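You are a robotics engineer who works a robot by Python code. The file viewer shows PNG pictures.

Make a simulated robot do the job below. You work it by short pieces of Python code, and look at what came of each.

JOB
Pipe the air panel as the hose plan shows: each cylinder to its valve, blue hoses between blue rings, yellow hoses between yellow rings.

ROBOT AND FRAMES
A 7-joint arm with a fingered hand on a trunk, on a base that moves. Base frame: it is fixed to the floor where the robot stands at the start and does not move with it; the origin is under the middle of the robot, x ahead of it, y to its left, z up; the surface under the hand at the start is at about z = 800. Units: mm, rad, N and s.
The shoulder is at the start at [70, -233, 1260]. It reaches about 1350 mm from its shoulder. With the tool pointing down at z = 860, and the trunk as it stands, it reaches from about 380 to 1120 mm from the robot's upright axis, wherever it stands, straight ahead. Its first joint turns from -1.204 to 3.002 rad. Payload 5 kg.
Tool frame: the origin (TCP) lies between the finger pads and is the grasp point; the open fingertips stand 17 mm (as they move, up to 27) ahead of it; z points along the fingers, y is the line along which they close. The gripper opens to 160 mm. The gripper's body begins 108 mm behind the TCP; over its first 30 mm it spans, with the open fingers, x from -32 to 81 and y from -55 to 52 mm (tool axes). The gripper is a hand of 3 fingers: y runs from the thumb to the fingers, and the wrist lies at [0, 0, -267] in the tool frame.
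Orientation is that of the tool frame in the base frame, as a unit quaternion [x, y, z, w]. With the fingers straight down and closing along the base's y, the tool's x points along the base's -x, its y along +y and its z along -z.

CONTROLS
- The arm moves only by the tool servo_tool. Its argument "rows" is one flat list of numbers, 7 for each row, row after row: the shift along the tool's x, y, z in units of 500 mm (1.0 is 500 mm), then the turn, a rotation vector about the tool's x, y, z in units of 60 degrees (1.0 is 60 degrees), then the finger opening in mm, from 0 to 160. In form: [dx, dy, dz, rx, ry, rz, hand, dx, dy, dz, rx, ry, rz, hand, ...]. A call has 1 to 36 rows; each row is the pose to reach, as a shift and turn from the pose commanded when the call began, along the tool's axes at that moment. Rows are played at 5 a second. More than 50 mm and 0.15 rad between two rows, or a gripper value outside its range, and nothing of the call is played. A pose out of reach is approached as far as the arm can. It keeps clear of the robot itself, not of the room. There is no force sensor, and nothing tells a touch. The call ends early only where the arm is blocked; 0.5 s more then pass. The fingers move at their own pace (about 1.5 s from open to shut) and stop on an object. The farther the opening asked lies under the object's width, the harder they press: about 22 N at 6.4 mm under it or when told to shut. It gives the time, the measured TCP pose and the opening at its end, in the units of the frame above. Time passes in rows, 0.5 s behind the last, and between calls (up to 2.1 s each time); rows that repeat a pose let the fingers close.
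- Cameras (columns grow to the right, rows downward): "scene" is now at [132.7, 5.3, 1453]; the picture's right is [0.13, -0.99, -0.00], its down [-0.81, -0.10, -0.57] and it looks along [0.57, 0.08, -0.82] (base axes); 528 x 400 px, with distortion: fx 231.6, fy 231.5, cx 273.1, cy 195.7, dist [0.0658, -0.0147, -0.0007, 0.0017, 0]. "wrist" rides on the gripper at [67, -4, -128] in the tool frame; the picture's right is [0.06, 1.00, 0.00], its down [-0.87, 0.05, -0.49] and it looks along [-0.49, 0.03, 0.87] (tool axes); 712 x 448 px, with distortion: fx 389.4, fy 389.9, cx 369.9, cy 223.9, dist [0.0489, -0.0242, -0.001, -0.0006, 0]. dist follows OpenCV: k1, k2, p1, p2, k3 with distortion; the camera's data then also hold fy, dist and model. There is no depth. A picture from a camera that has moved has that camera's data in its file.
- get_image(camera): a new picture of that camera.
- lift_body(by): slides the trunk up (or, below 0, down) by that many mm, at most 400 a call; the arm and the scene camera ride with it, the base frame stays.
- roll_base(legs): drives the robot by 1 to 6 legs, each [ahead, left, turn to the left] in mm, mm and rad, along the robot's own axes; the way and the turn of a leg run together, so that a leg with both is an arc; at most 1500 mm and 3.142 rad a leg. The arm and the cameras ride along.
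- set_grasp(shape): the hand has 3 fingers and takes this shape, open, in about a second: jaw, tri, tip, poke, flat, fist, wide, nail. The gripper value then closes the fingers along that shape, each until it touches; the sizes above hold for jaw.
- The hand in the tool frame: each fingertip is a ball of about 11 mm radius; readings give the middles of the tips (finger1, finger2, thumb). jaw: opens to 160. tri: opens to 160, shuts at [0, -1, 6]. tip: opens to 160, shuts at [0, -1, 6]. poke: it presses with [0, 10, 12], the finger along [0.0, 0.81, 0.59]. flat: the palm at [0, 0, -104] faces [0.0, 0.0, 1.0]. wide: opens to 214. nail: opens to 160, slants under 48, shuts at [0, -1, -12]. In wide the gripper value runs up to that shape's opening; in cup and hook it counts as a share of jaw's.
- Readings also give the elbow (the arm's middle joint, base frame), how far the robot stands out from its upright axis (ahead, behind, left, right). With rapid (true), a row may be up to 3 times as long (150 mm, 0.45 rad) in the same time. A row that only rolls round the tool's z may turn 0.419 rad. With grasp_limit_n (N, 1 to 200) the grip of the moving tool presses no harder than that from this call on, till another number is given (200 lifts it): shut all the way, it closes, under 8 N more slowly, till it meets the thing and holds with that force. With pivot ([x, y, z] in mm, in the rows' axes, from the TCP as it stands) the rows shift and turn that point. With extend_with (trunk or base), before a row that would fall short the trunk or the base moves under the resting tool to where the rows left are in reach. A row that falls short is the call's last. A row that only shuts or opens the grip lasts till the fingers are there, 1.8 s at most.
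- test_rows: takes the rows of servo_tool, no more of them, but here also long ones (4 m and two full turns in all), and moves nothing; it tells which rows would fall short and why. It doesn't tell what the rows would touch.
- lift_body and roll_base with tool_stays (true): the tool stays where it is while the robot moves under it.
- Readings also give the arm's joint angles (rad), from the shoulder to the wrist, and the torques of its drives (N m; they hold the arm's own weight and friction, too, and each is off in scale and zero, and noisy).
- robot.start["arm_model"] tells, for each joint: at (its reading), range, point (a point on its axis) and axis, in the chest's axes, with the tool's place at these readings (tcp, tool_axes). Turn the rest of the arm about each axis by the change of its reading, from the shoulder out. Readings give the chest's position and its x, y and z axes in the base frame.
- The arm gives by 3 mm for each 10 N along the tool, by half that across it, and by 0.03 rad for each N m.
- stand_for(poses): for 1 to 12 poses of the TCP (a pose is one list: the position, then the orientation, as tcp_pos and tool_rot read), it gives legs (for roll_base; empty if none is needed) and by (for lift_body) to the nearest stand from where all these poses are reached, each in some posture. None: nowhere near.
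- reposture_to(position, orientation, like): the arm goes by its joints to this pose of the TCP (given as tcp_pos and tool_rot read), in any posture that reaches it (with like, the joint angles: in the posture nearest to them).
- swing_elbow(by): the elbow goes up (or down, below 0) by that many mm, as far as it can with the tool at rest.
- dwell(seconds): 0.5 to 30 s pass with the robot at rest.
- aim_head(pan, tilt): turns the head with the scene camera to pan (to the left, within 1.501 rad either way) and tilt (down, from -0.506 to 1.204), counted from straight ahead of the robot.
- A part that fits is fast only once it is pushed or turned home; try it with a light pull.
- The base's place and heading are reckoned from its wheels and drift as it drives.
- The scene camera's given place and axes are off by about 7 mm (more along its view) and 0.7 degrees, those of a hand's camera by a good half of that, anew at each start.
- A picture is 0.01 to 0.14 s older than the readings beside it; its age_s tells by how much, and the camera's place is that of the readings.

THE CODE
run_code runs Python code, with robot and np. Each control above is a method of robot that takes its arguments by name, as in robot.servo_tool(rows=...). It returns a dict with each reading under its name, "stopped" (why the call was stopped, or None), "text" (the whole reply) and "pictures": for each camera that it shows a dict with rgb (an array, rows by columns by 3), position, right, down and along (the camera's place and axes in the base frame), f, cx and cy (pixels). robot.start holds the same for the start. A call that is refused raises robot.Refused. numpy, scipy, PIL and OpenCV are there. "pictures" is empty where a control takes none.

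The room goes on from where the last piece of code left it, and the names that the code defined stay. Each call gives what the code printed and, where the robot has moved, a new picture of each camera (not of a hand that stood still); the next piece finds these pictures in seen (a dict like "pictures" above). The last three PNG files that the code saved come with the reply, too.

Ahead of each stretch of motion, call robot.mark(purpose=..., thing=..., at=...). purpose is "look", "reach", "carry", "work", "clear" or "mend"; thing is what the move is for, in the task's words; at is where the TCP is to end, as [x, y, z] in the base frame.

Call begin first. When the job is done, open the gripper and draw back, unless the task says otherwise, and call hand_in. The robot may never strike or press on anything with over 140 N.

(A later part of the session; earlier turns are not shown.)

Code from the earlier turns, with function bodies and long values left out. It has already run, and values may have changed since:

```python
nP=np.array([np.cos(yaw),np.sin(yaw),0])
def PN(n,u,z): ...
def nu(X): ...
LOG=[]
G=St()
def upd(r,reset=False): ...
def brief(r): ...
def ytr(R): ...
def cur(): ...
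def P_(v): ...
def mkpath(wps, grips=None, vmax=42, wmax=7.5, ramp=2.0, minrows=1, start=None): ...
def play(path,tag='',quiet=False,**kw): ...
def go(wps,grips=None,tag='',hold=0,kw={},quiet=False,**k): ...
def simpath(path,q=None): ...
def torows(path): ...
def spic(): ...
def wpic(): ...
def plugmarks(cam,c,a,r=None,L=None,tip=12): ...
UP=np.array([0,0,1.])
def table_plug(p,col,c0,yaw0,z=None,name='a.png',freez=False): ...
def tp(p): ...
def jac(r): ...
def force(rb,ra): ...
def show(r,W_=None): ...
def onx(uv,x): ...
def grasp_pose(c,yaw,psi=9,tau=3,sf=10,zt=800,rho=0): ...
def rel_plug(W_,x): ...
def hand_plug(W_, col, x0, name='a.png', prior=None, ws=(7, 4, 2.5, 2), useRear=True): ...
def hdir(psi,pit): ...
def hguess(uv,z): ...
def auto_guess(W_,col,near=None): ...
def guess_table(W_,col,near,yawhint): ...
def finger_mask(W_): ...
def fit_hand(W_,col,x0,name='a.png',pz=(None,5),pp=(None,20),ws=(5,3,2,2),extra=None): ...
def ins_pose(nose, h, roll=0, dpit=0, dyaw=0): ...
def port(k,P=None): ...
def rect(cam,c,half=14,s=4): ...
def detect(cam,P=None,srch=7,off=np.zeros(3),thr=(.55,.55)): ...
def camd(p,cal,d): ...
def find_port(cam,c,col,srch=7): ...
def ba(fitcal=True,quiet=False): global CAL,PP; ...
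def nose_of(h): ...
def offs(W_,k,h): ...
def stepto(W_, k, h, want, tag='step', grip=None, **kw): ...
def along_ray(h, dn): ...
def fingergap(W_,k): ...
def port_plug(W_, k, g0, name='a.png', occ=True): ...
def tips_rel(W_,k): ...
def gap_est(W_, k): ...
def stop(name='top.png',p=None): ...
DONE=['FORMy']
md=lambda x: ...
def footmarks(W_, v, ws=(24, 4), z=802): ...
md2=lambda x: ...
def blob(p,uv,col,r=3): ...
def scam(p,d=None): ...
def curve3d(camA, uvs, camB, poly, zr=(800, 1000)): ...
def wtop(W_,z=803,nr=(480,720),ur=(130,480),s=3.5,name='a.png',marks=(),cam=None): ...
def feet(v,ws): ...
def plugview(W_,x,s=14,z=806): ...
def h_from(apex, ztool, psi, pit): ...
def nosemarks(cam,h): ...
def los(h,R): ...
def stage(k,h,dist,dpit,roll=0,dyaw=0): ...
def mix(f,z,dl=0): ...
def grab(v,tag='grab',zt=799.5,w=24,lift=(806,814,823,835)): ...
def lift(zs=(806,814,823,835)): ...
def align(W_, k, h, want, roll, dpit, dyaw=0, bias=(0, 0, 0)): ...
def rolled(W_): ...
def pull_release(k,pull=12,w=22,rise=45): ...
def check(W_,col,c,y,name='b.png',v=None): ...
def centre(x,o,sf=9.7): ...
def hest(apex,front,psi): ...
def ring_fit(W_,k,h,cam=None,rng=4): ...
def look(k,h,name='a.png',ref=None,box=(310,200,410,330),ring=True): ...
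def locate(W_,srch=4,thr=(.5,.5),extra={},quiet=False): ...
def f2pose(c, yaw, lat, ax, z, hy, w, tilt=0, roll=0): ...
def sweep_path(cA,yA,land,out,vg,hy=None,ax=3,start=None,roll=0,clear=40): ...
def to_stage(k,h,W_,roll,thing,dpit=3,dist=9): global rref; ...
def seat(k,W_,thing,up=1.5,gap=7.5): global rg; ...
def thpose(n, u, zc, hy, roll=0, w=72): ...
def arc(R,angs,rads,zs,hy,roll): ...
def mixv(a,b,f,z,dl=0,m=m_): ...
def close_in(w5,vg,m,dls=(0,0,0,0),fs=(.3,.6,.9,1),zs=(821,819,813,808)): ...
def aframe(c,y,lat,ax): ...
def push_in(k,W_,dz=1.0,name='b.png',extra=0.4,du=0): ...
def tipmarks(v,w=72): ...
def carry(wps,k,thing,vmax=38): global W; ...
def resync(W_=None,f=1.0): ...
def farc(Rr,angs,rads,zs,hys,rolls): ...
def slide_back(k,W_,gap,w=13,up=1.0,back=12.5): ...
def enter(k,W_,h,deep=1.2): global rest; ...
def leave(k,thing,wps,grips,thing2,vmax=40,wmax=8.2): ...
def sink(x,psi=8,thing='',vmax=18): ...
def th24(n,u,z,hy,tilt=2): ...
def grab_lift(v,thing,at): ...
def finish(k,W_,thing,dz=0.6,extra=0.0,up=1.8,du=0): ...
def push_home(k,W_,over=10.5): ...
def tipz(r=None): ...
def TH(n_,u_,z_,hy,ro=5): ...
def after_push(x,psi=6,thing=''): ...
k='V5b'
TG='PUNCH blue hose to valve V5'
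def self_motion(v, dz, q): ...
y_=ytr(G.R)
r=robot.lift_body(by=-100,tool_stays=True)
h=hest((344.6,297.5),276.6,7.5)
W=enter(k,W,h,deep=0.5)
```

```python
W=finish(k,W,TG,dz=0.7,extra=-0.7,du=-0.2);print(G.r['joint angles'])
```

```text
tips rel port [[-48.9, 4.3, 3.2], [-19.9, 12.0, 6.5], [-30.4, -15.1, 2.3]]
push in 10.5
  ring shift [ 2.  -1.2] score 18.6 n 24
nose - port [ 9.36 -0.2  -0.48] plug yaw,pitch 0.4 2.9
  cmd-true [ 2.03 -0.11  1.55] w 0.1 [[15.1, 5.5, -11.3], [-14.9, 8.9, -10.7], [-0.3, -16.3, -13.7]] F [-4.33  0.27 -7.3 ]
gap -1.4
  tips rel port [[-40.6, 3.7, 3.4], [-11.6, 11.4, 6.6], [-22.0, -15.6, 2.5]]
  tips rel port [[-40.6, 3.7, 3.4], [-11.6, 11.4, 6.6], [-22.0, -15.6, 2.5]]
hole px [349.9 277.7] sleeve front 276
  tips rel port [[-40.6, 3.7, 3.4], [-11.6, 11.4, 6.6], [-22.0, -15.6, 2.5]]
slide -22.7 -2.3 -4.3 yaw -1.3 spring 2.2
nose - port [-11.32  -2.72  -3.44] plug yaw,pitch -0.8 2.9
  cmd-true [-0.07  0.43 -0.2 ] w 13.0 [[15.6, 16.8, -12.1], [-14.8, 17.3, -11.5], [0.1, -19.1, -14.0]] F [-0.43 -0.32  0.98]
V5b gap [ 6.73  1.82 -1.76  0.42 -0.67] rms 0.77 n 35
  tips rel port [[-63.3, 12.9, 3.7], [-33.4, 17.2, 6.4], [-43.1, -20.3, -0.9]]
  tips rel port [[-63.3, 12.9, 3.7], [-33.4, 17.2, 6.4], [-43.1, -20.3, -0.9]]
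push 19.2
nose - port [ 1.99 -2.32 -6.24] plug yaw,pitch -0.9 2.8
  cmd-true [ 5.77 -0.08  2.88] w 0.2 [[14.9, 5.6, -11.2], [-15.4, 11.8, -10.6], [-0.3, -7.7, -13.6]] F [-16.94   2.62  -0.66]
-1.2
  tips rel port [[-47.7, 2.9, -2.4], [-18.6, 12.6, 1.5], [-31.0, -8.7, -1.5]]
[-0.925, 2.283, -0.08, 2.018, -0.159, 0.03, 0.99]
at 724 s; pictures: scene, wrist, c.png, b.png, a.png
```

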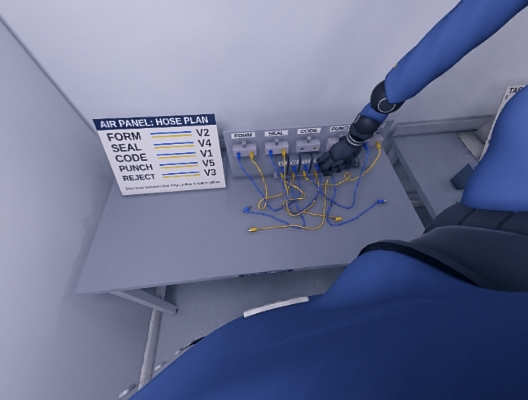

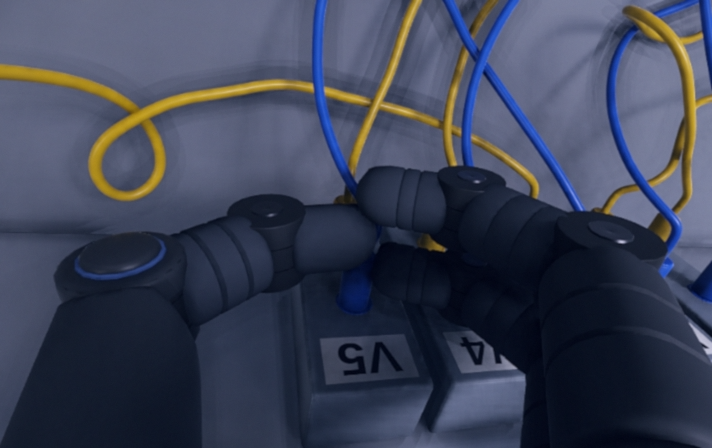

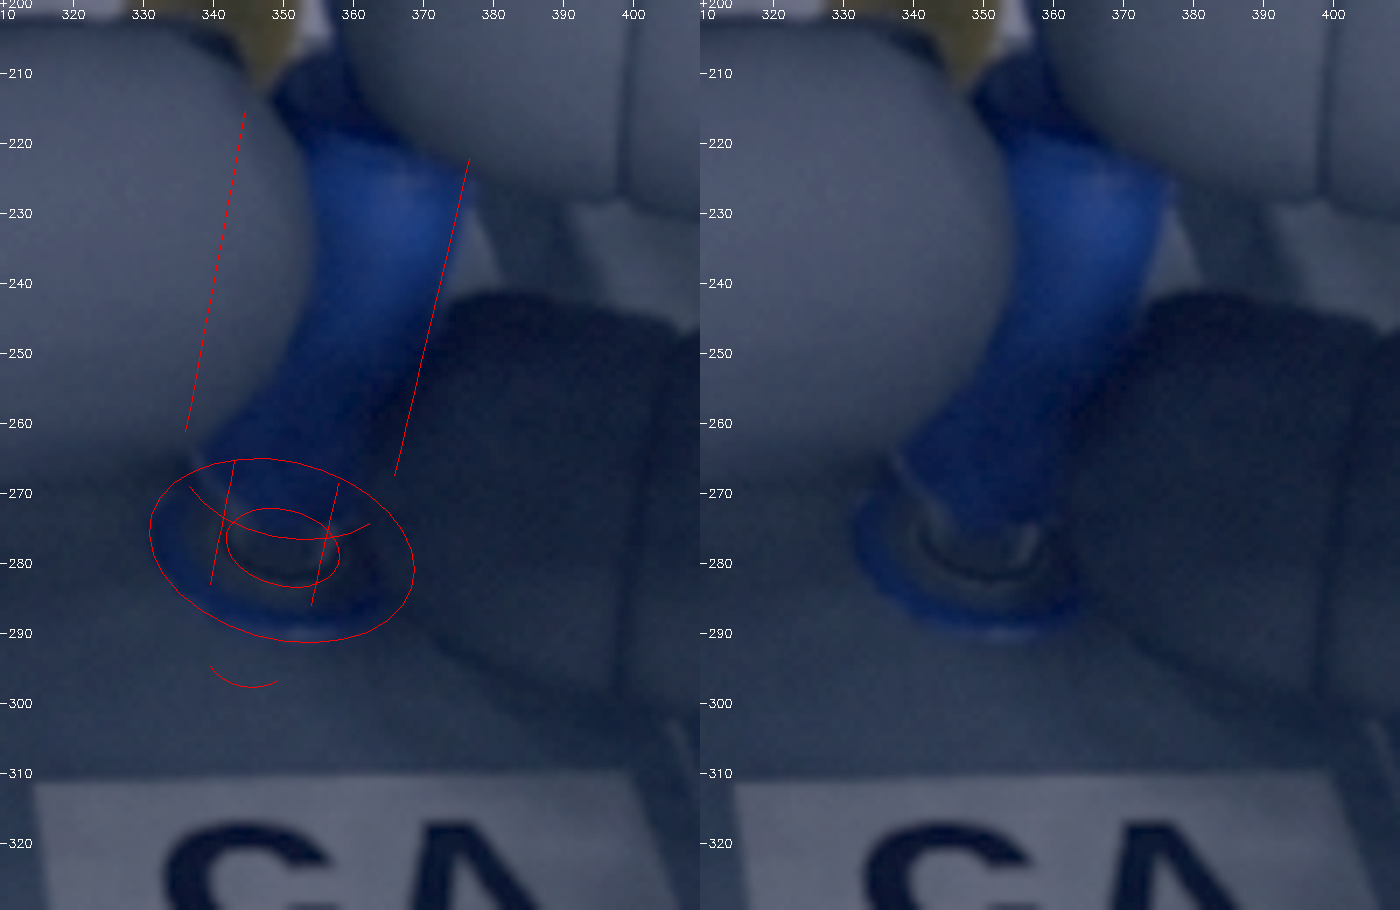

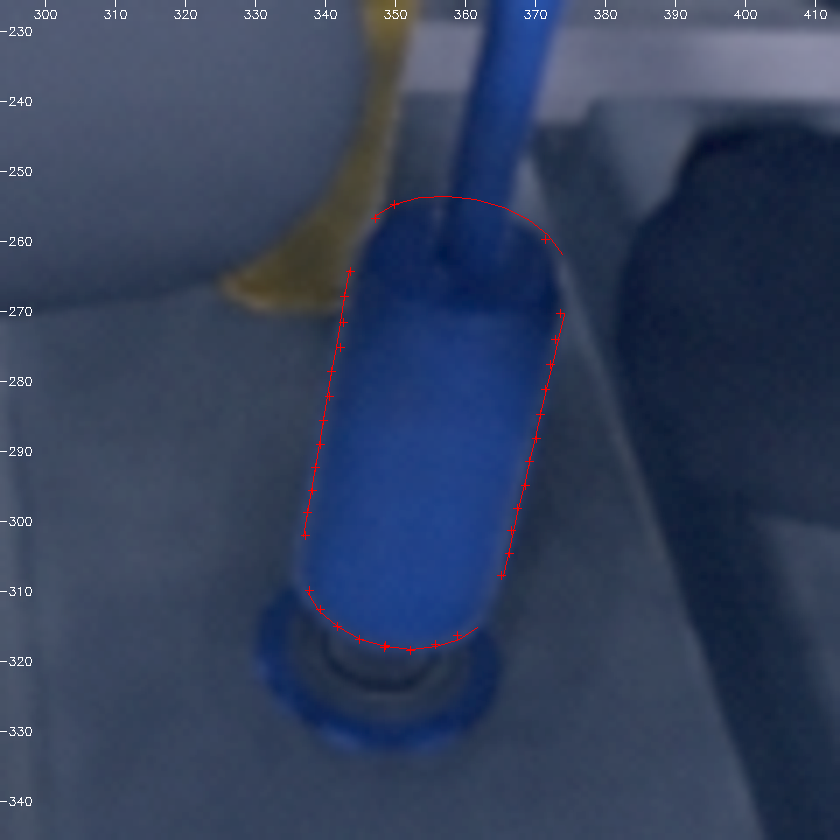

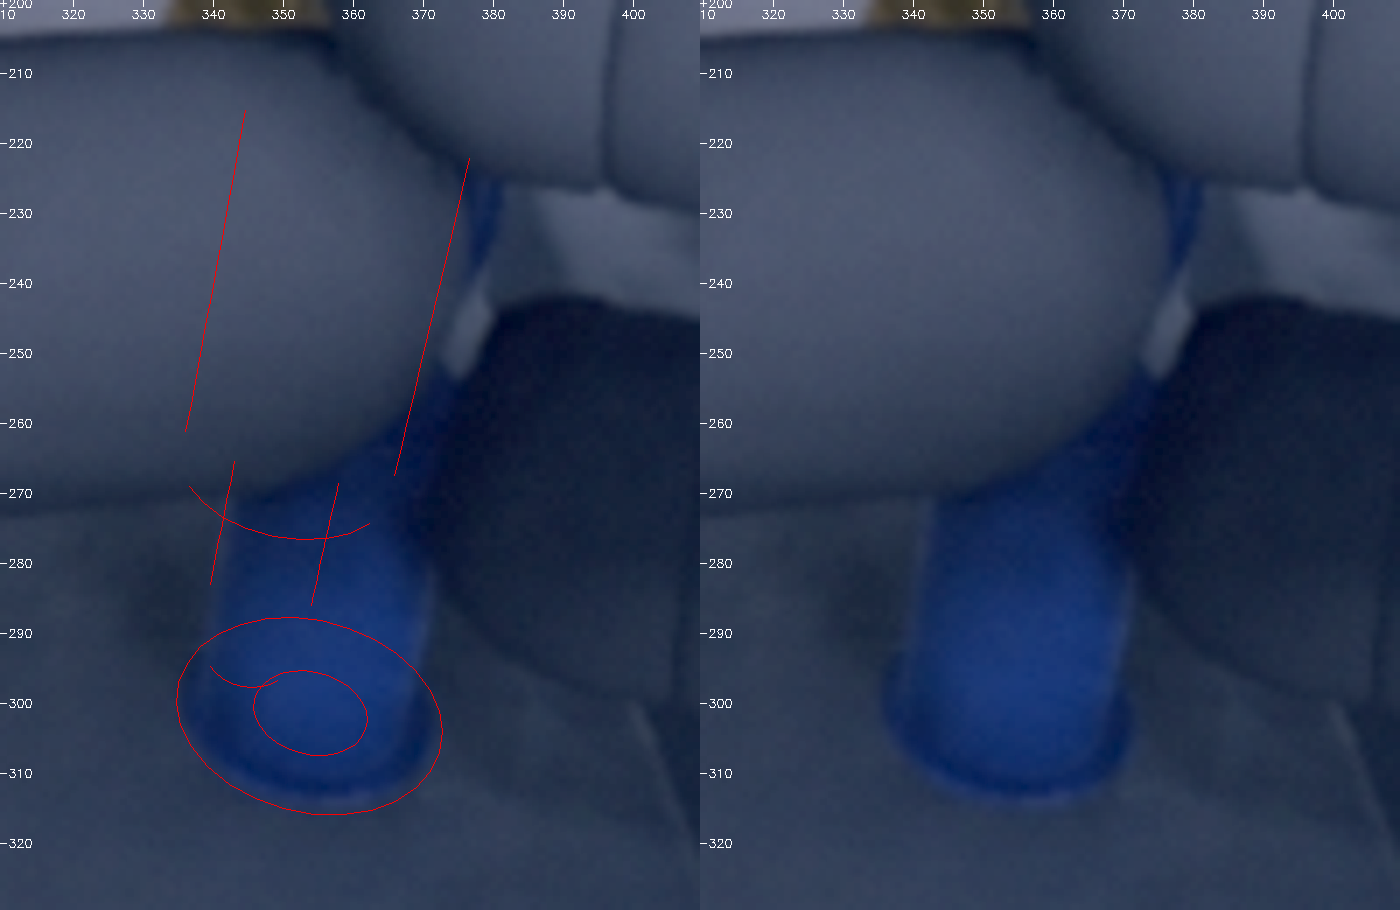

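```python
DONE.append('V5b')
S=spic();wtop(S,804,(300,780),(-230,500),1.5,'top.png',cam=scam(S))
wps=[[590,90,960,-10,3,8],[535,0,950,-45,0,2],[545,-82,868,-76,0,0]]
p1=pull_release('V5b');p2=mkpath(wps,[24,26,28],start=p1[-1][:6],vmax=40,wmax=8.2);simpath(np.vstack([p1,p2]))
print(robot.test_rows(rows=torows(np.vstack([p1,p2])))['text'][:400])
```

```text
ok [-0.31  1.83 -0.48  2.08 -0.75 -0.13  2.09] elbow [ 347.07 -293.67 1540.52]
every row is in reach
fingertips at the last pose, as now bent (base frame): [[495.0, -243.0, 879.0], [498.0, -274.0, 879.0], [480.0, -257.0, 882.0]]
at 724 s; pictures: scene, wrist, top.png
```

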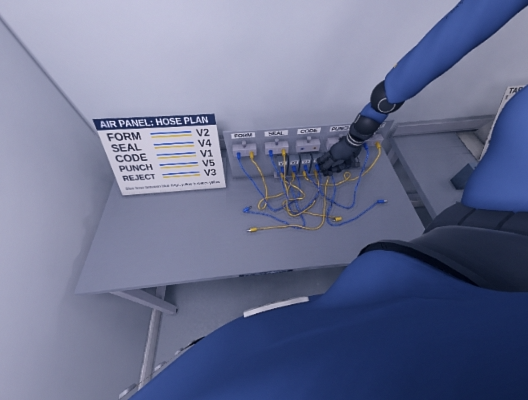

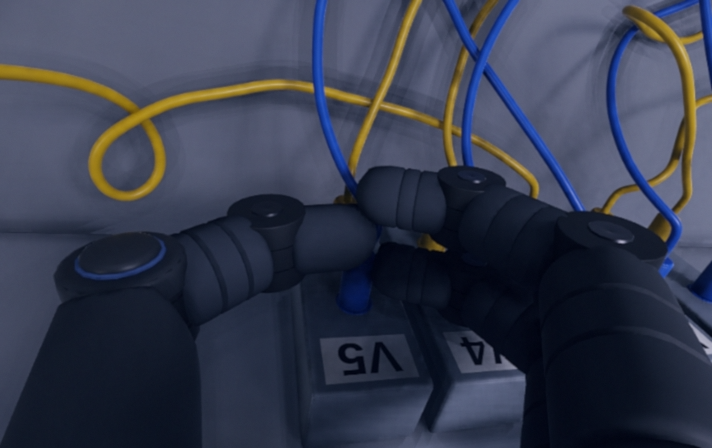

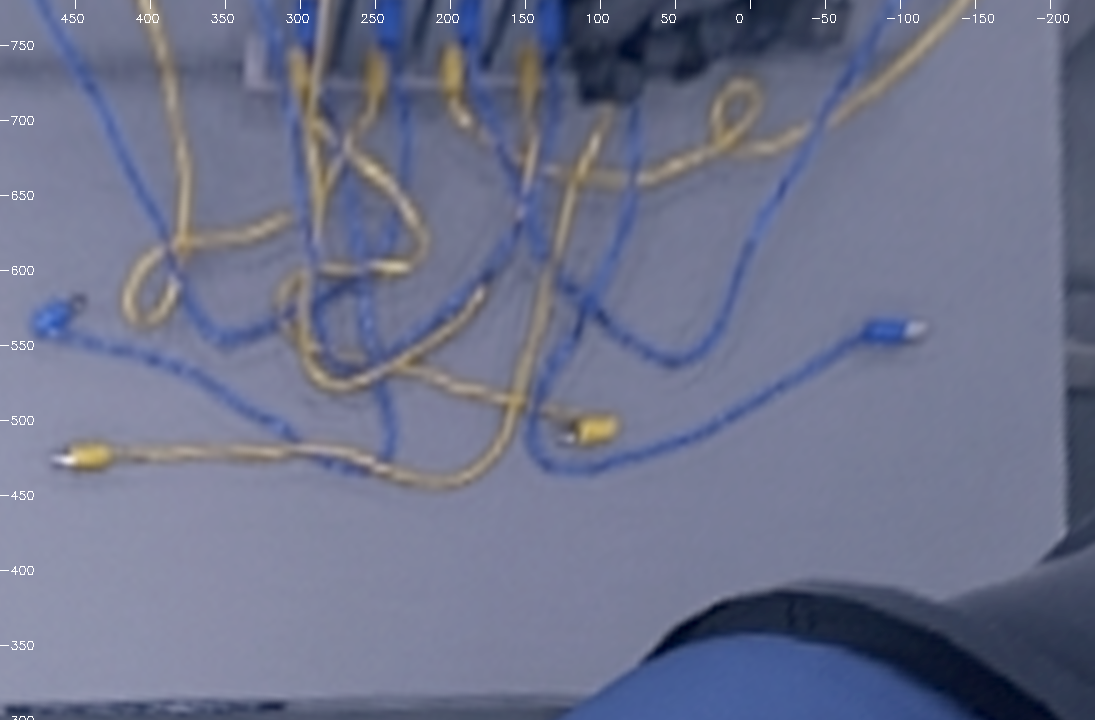

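```python
wps=[[590,90,960,-10,3,8],[535,0,950,-40,0,2],[552,-84,868,-62,0,0]]
r0=leave('V5b',TG,wps,[30,55,72],'other plug of the PUNCH blue hose')
W=wpic();x=table_plug(W,'b',(560,-92),-88,name=None);wtop(W,806,(470,640),(-180,10),6,'b.png',feet(tp(W),[24]))
```

```text
12
  ok [-0.35  1.84 -0.45  2.07 -0.74 -0.12  1.85] elbow [ 353.5  -289.61 1544.15]
gap after 0.0
t 730.0 nuz [551.65 -85.64 867.  ] ytr [-61.72   0.24  -0.1 ] w 71.7 tips [[14.9, 47.5, 5.8], [-14.8, 46.7, 6.6], [-0.7, -47.1, 4.6]] stopped None
   q [-0.649, 2.114, -0.438, 2.103, -0.374, -0.079, 1.96] tau [21.44, 33.77, 7.24, -5.38, 0.3, 0.25, -0.38] elbow [ 445.48 -194.62 1633.6 ] trunk [-820.0, 120.0]
   err nuz [-0.35 -1.64 -1.  ] ang [ 0.28  0.24 -0.1 ]
plug [560.42 -87.51 -91.   805.96  -0.02] rms 0.48 n 25
at 730 s; pictures: scene, wrist, a.png, b.png
```

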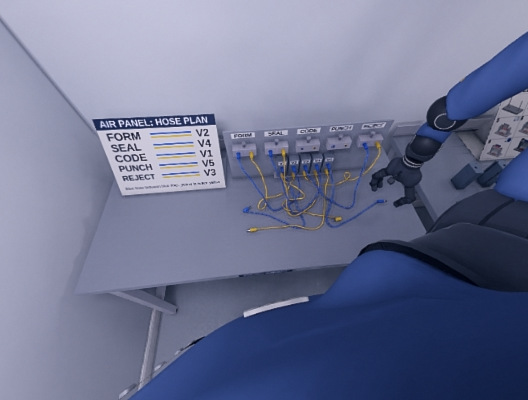

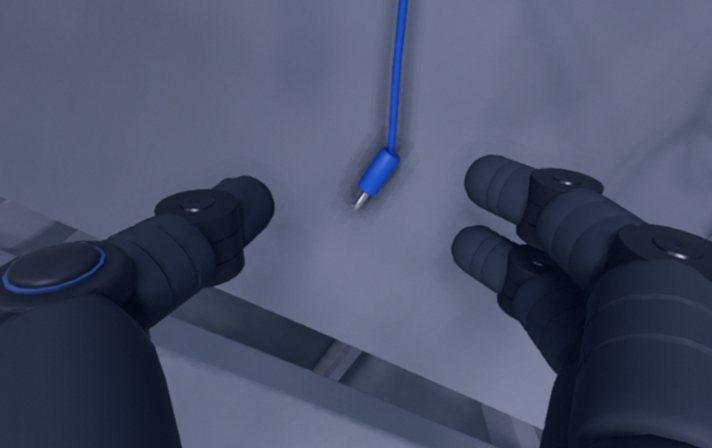

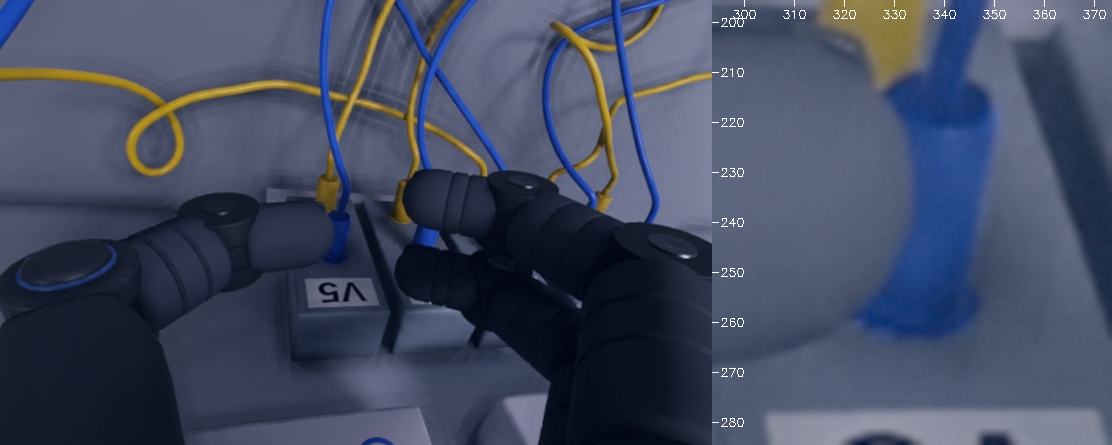

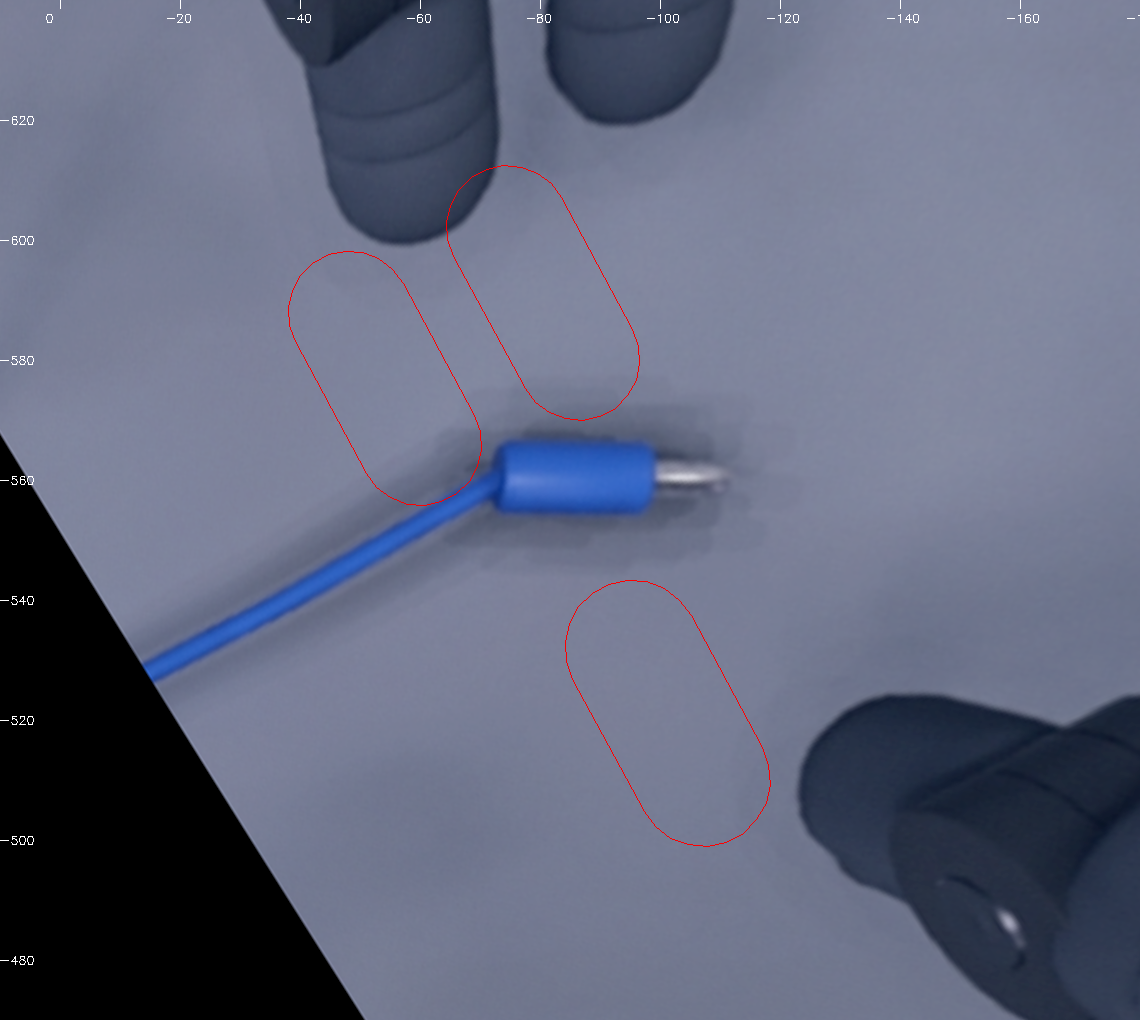

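```python
Rear=np.array([560.6,-75.3])
wps=arc(Rear,[-140,-134,-118,-102,-88],[36,32,29,28,28],[830,814.5,814.3,814.3,814.3],-56,4)
robot.mark(purpose='reach',thing='other plug of the PUNCH blue hose',at=list(P_(wps[-1])))
p=np.vstack([mkpath(wps[:2],[72]*2,vmax=18,wmax=4)]);p=np.vstack([p,mkpath(wps[2:],[72]*3,vmax=8,ramp=1,start=p[-1][:6])])
r=play(p,'nudge');print(tipz()[2].round(1))
W=wpic();x=table_plug(W,'b',(567,-85),-57,name=None);wtop(W,806,(490,640),(-160,0),6,'b.png')
```

```text
t 732.3 nuz [600.55 -76.77 821.6 ] ytr [-55.74   0.44   3.95] w 71.7 tips [[14.9, 47.5, 5.8], [-14.8, 46.7, 6.6], [-0.7, -47.1, 4.6]] stopped None
   q [-0.801, 2.053, -0.286, 1.991, -0.337, -0.089, 1.831] tau [23.03, 29.98, 8.8, -5.08, 0.6, 0.37, -0.43] elbow [ 460.14 -202.96 1581.3 ] trunk [-820.0, 120.0]
   err nuz [-0.49 -0.11 -0.04] ang [ 0.26  0.44 -0.05]
[ 562.4 -103.7  813.8]
plug [569.85 -86.24 -57.5  805.31  -0.11] rms 0.54 n 34
at 732 s; pictures: scene, wrist, b.png
```

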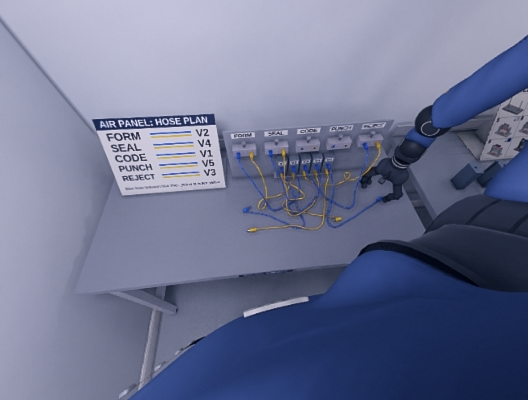

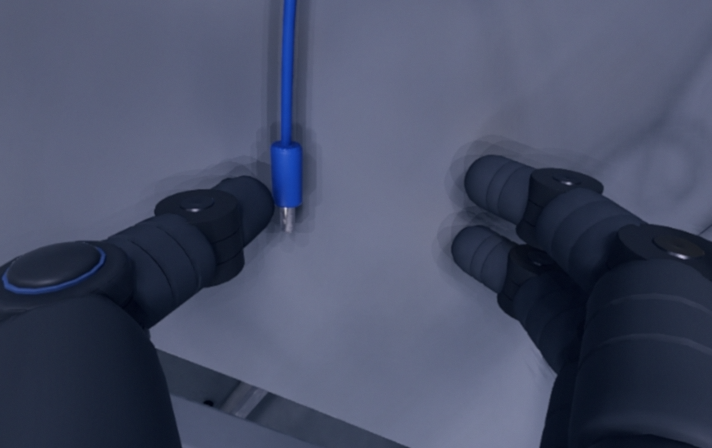

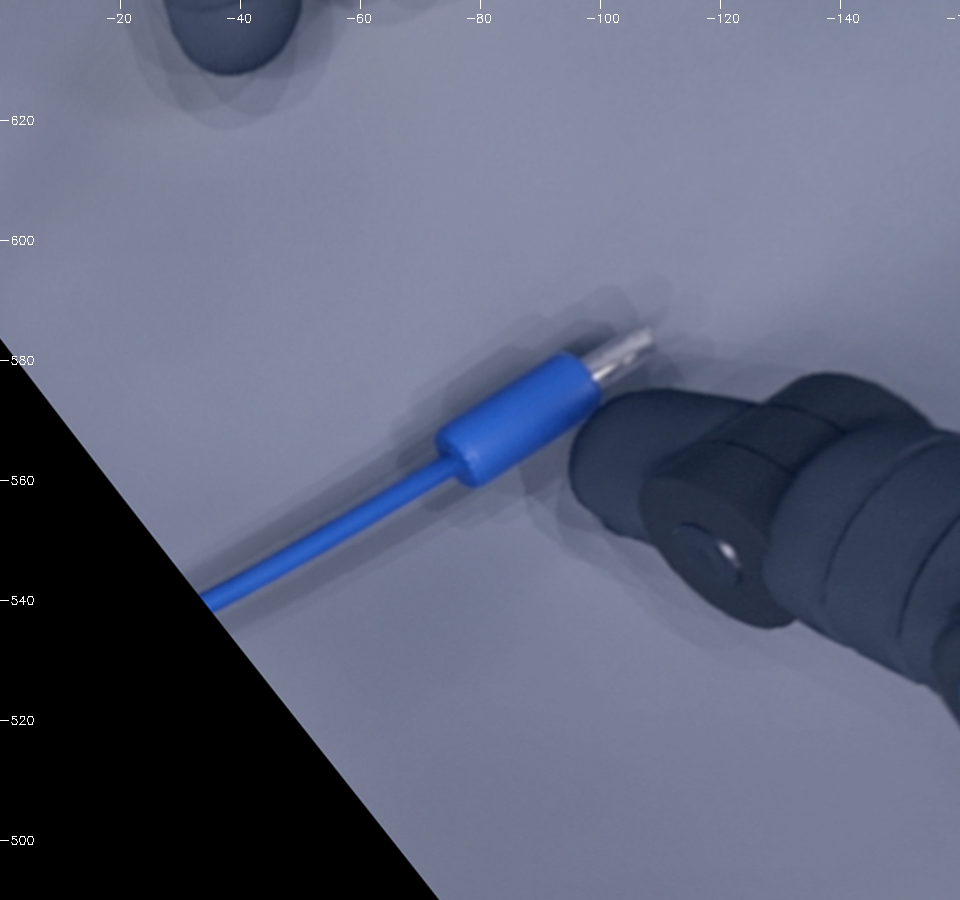

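```python
r=after_push(x,6,'other plug of the PUNCH blue hose')
W=wpic();x2,o=check(W,'b',x[:2],x[2],name='b.png')
```

```text
plug [571.98 -85.88 -57.25 804.48  -0.63] rms 0.94 n 37
s,lat,z of f1,f2,thumb [[40.7, 21.4, 17.2], [9.9, 25.2, 18.2], [21.1, -26.6, 18.2]] hand [565.6 -77.2 805.9 -51.3   2.2  -0.3]
at 734 s; pictures: scene, wrist, b.png
```

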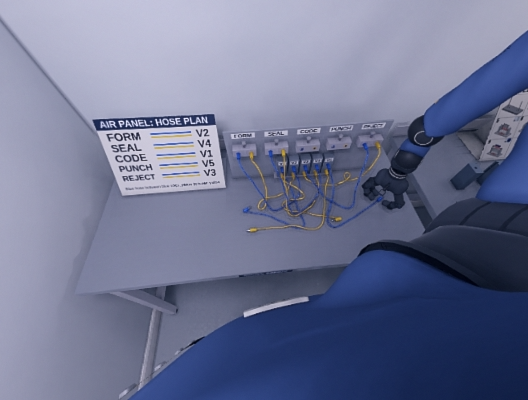

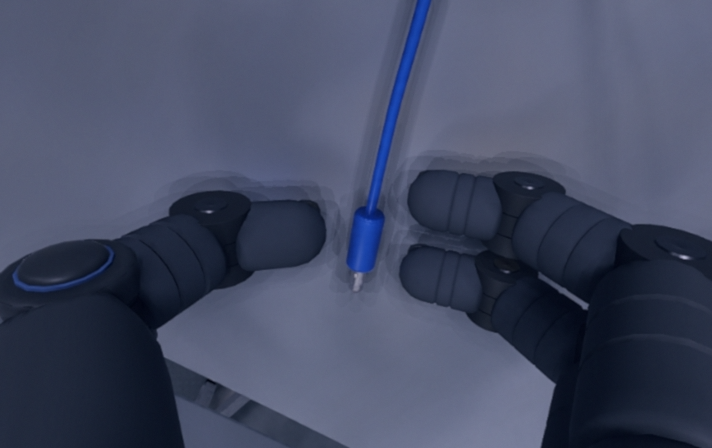

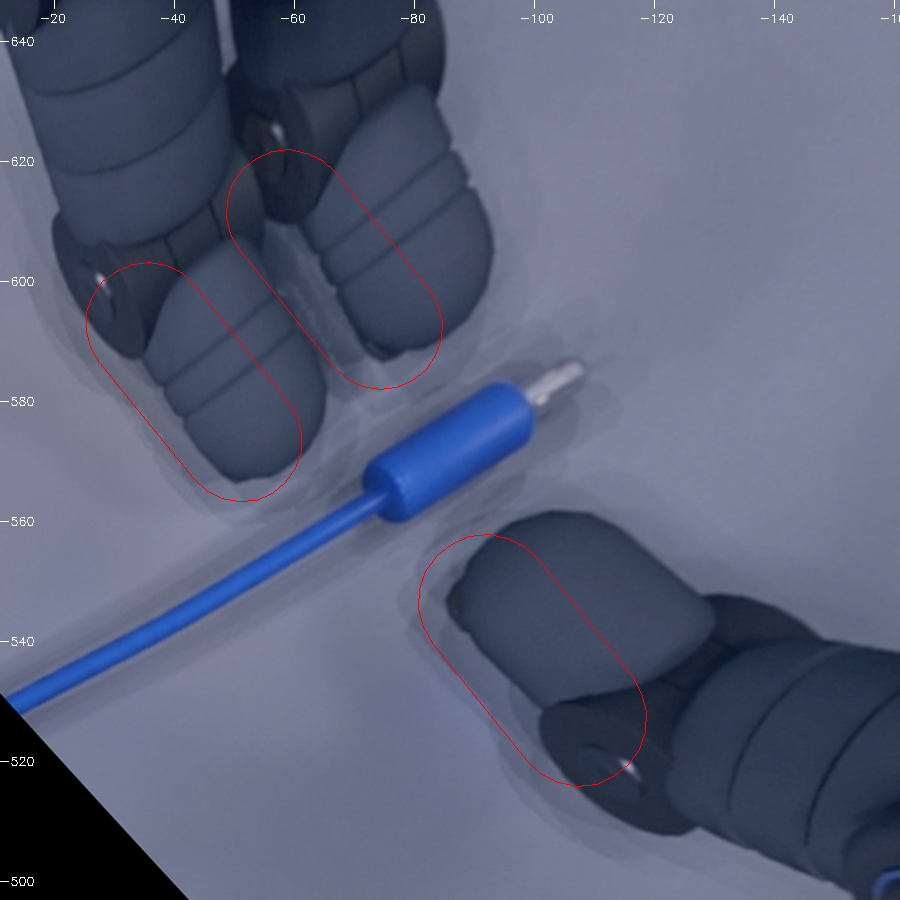

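```python
TG='PUNCH blue hose to the PUNCH cylinder'
W=grab_lift(centre(x2,o,10.3),TG,PN(*port('PUNCHb')))
```

```text
dz 0.0
closed 1.8 [[15.0, 6.0, -11.4], [-14.5, 12.1, -12.0], [0.4, -17.2, -12.3]] [563.78 -77.61 799.6 ]
0.2 [[15.1, 5.6, -11.5], [-14.5, 12.1, -12.0], [0.4, -13.4, -13.4]]
at 737 s; pictures: scene, wrist, a.png
```

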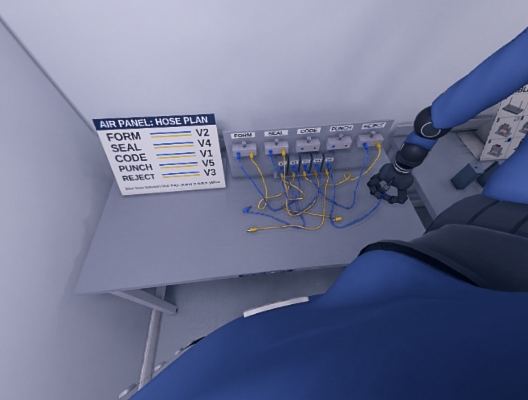

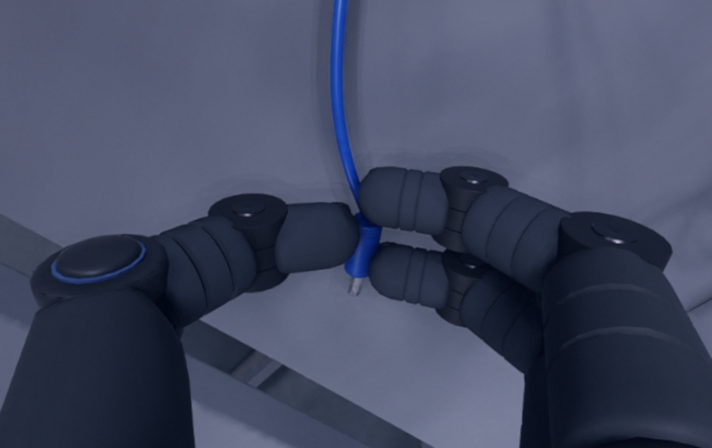

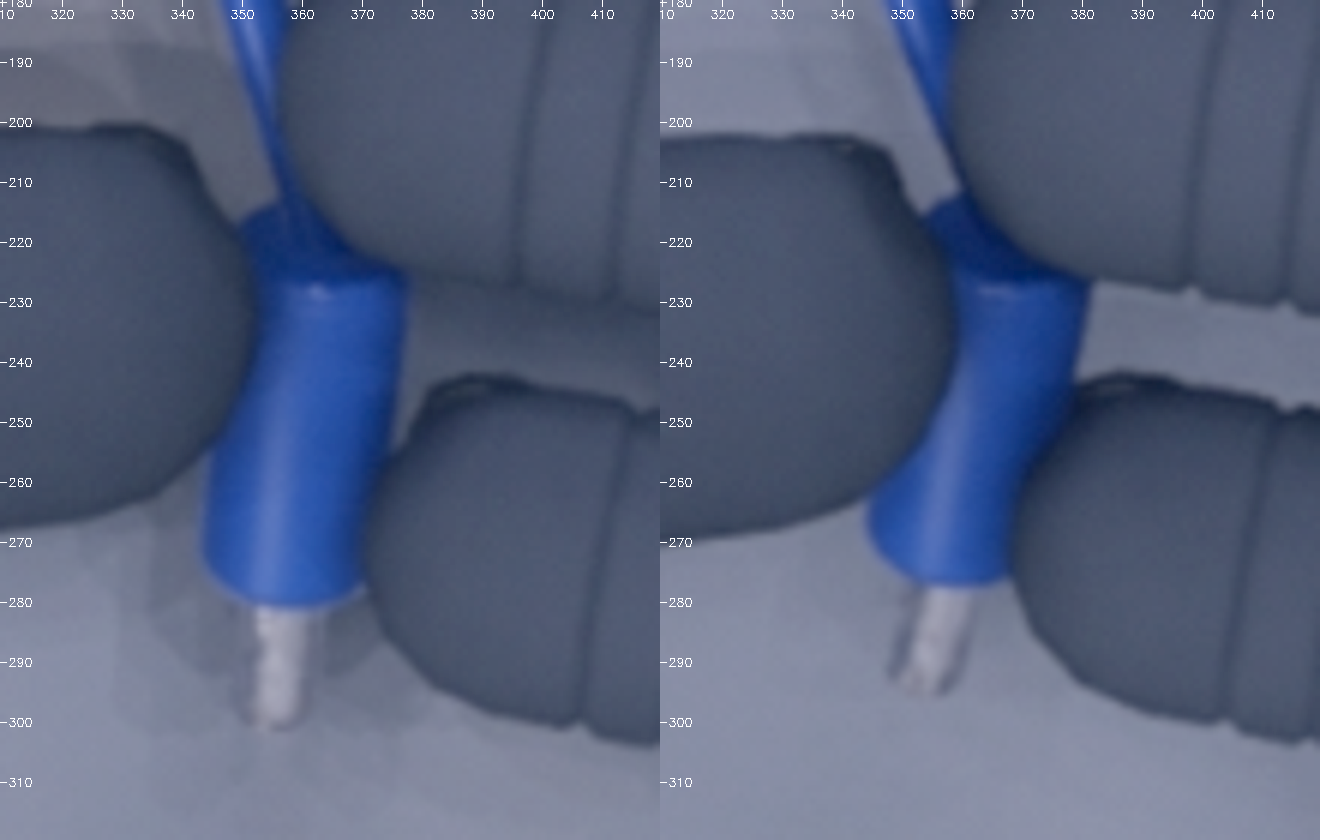

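```python
k='PUNCHb';h=hest((353.3,296.0),277.4,5.5);print(h)
vs=stage(k,h,50,3,roll=0);print(vs)
carry([[535,-58,905,-42,2,0],[535,25,995,-18,4,0],[590,95,1028,0,6,0],list(vs)],k,TG,vmax=34)
S=spic();wtop(S,804,(300,780),(-230,500),1.5,'top.png',cam=scam(S))
```

```text
[-7.71 -1.26 -5.56  5.5   5.04]
[ 641.1   110.5  1013.81    6.27    8.     -0.77]
  ok [-0.62  2.2   0.05  2.25 -0.72 -0.1   1.13] elbow [ 461.87 -156.6  1676.94]
13 every row is in reach
fingertips at the last pose, as now bent (base frame): [[626.0, -96.0, 1022.0], [656.0, -97.0, 1027.0], [636.0, -119.0, 1026.0]]
t 740.4 nuz [ 641.65  109.3  1014.4 ] ytr [ 6.7   7.96 -1.09] w 0.0 tips [[15.0, 6.4, -11.5], [-15.1, 12.2, -10.4], [0.4, -13.4, -13.4]] stopped None
   q [-0.607, 2.309, -0.038, 2.267, -0.59, -0.098, 1.161] tau [25.36, 29.61, 9.13, -8.13, 0.38, 0.35, -0.36] elbow [ 469.73 -108.88 1719.2 ] trunk [-820.0, 120.0]
   err nuz [ 0.54 -1.21  0.59] ang [ 0.43 -0.04 -0.32]
nose - port [-33.42  -2.27  35.09] plug yaw,pitch 0.4 2.9
  cmd-true [-1.89 -0.92 -1.03] w 0.0 [[15.0, 6.4, -11.5], [-15.1, 12.2, -10.4], [0.4, -13.4, -13.4]] F
at 741 s; pictures: scene, wrist, a.png, top.png
```

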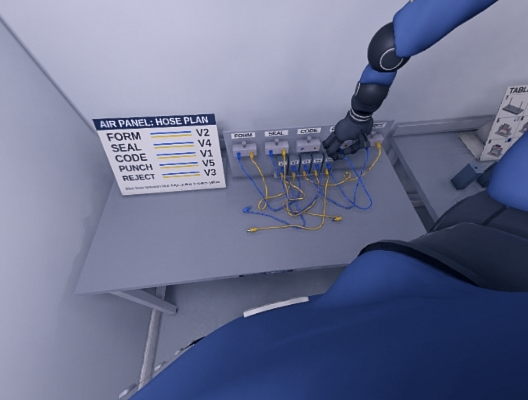

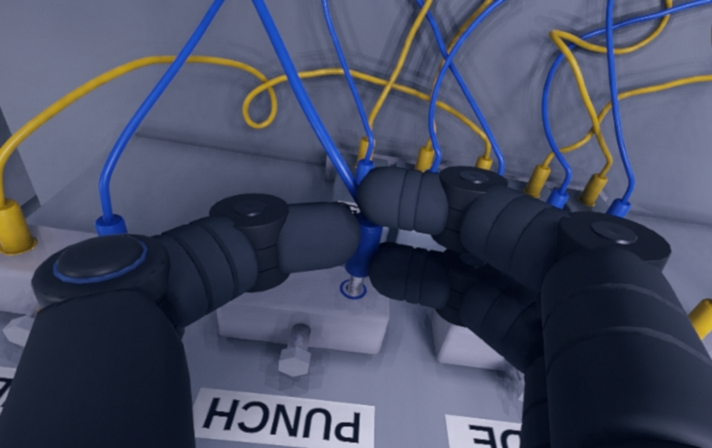

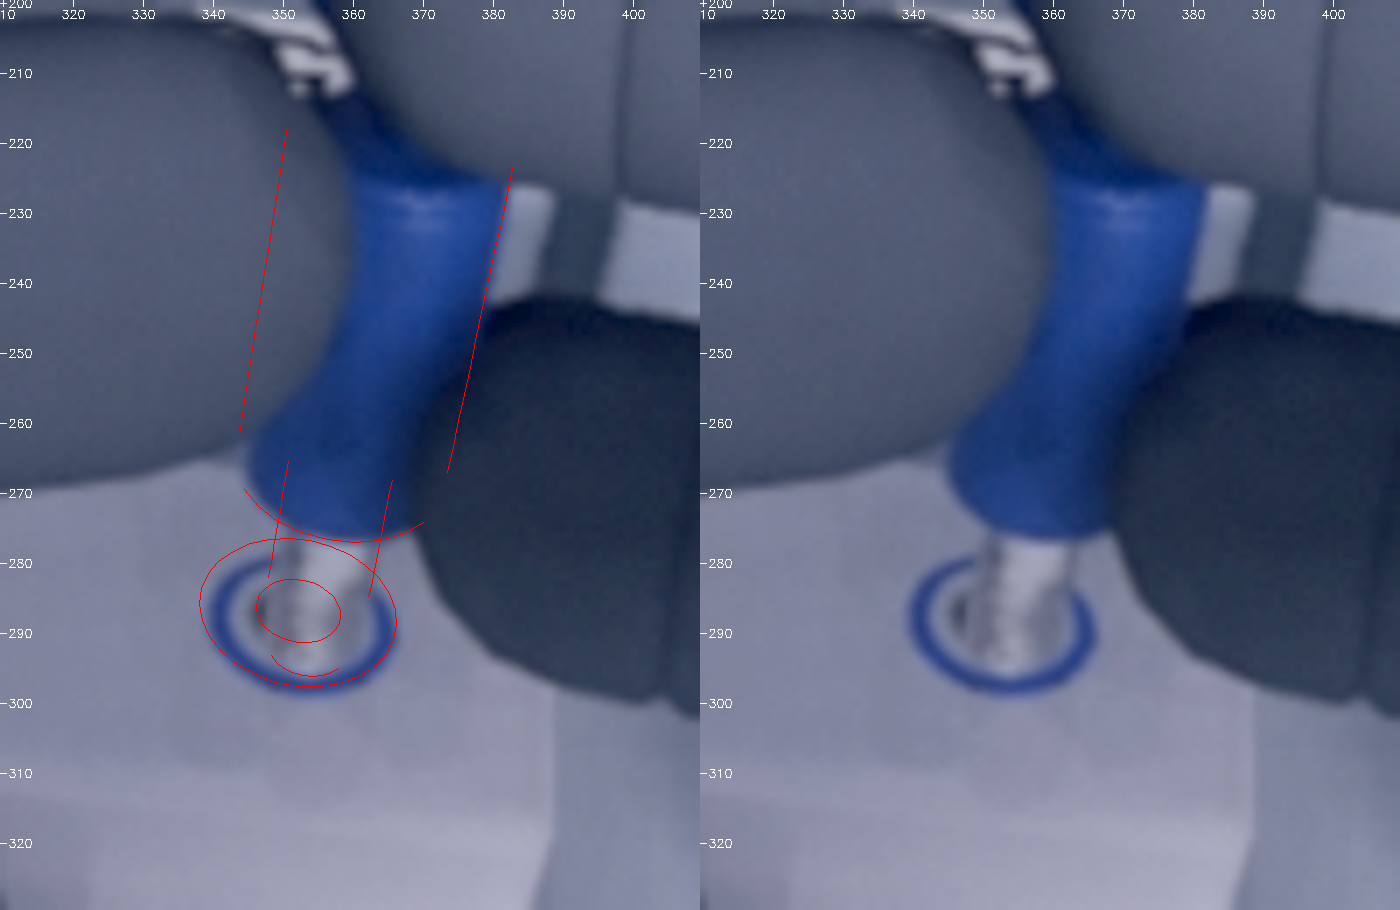

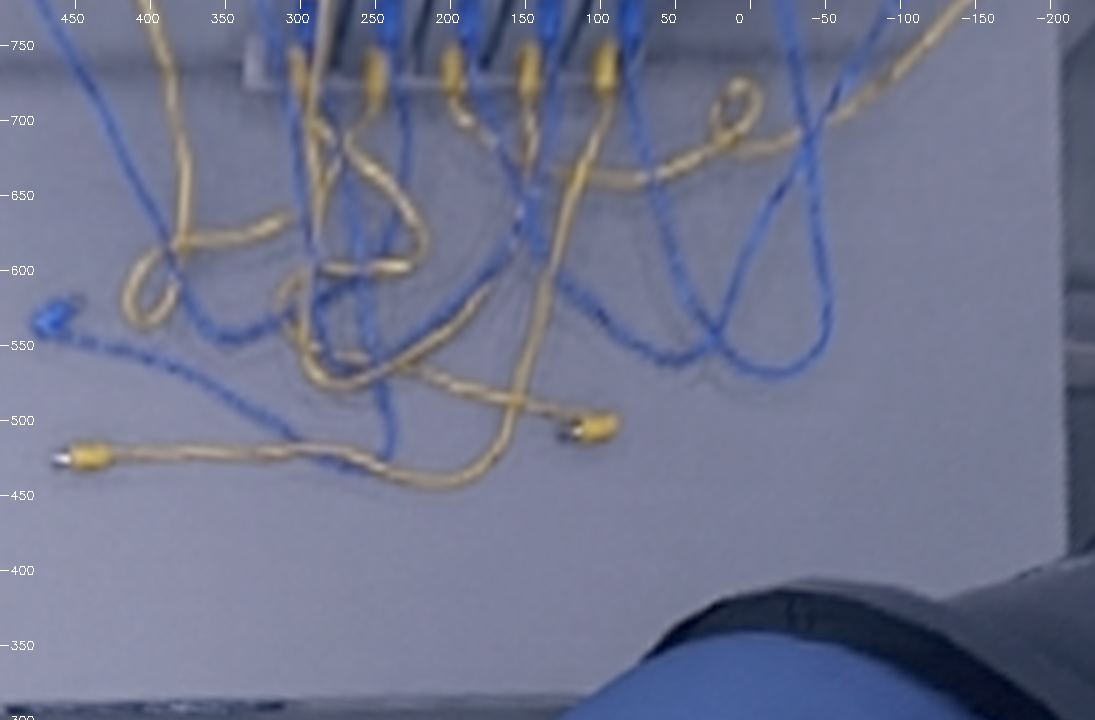

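```python
h=hest((354.0,296.2),276.8,5.5);print(h)
W=look(k,h,None)
W=to_stage(k,h,W,0,TG,dpit=3)
```

```text
[-7.27 -0.96 -5.63  5.5   3.76]
  ring shift [1.  1.8] score 51.4 n 20
nose - port [-33.93  -2.02  35.66] plug yaw,pitch 0.4 4.2
  cmd-true [-1.89 -0.92 -1.03] w 0.0 [[15.0, 6.4, -11.5], [-15.1, 12.2, -10.4], [0.4, -13.4, -13.4]] F 
  ring shift [-0.8  0.6] score 44.0 n 55
nose - port [-6.68 -0.71  6.03] plug yaw,pitch 0.4 3.1
  cmd-true [-0.4   0.16 -0.31] w 0.0 [[15.0, 6.4, -11.5], [-15.1, 12.2, -10.4], [0.4, -13.4, -13.4]] F
at 742 s; pictures: scene, wrist, a.png
```

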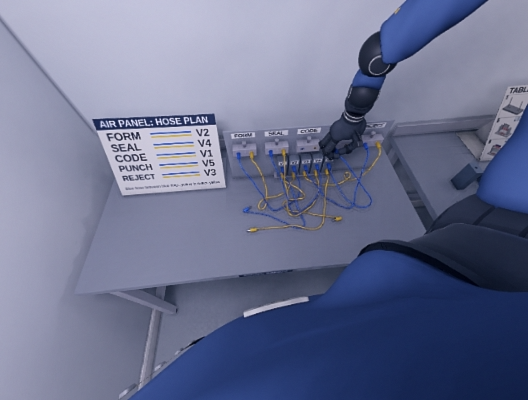

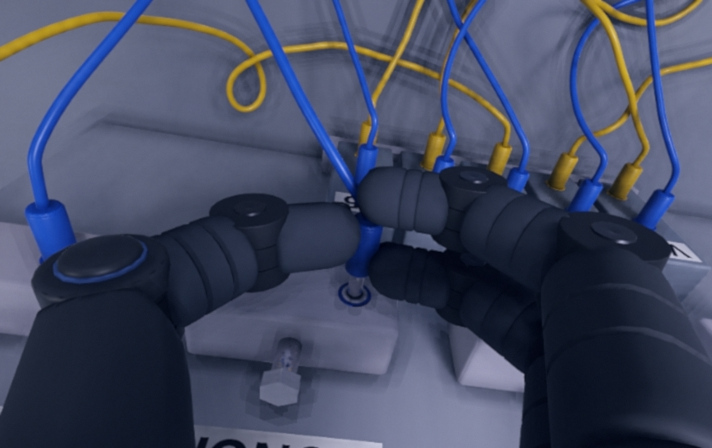

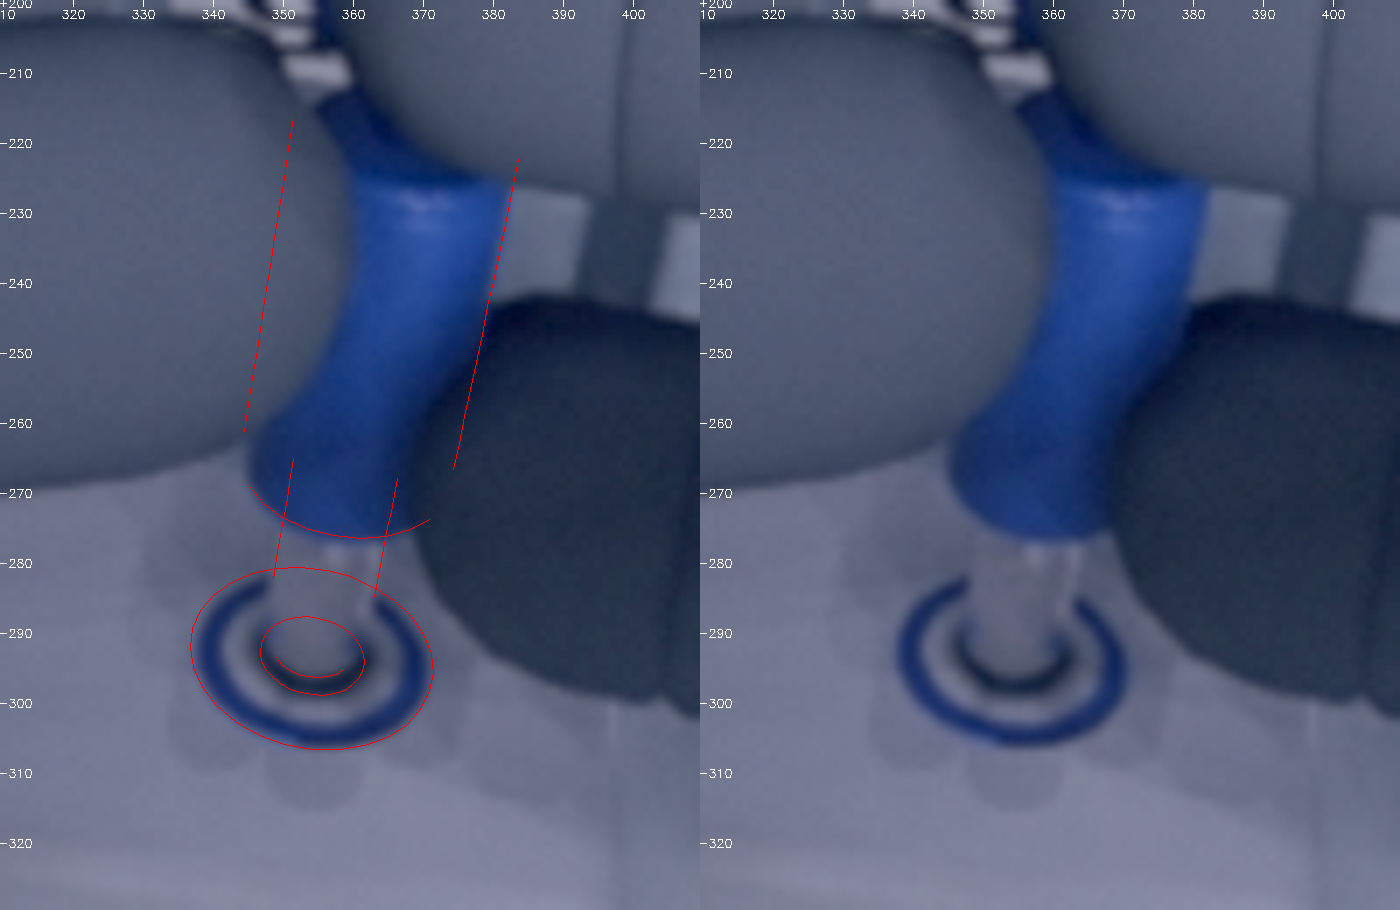

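```python
W=enter(k,W,h,deep=0.5)
```

```text
ring shift [-1.4  2.4] score 40.6 n 55
nose - port [ 0.51  0.35 -0.88] plug yaw,pitch 0.4 3.2
  cmd-true [ 0.43 -0.15  0.28] w 0.0 [[15.0, 6.4, -11.5], [-15.1, 12.2, -10.4], [0.4, -13.4, -13.4]] F [-2.62 -1.22  6.06]
  tips to face [38.9, 9.7, 21.4]
at 743 s; pictures: scene, wrist, a.png
```

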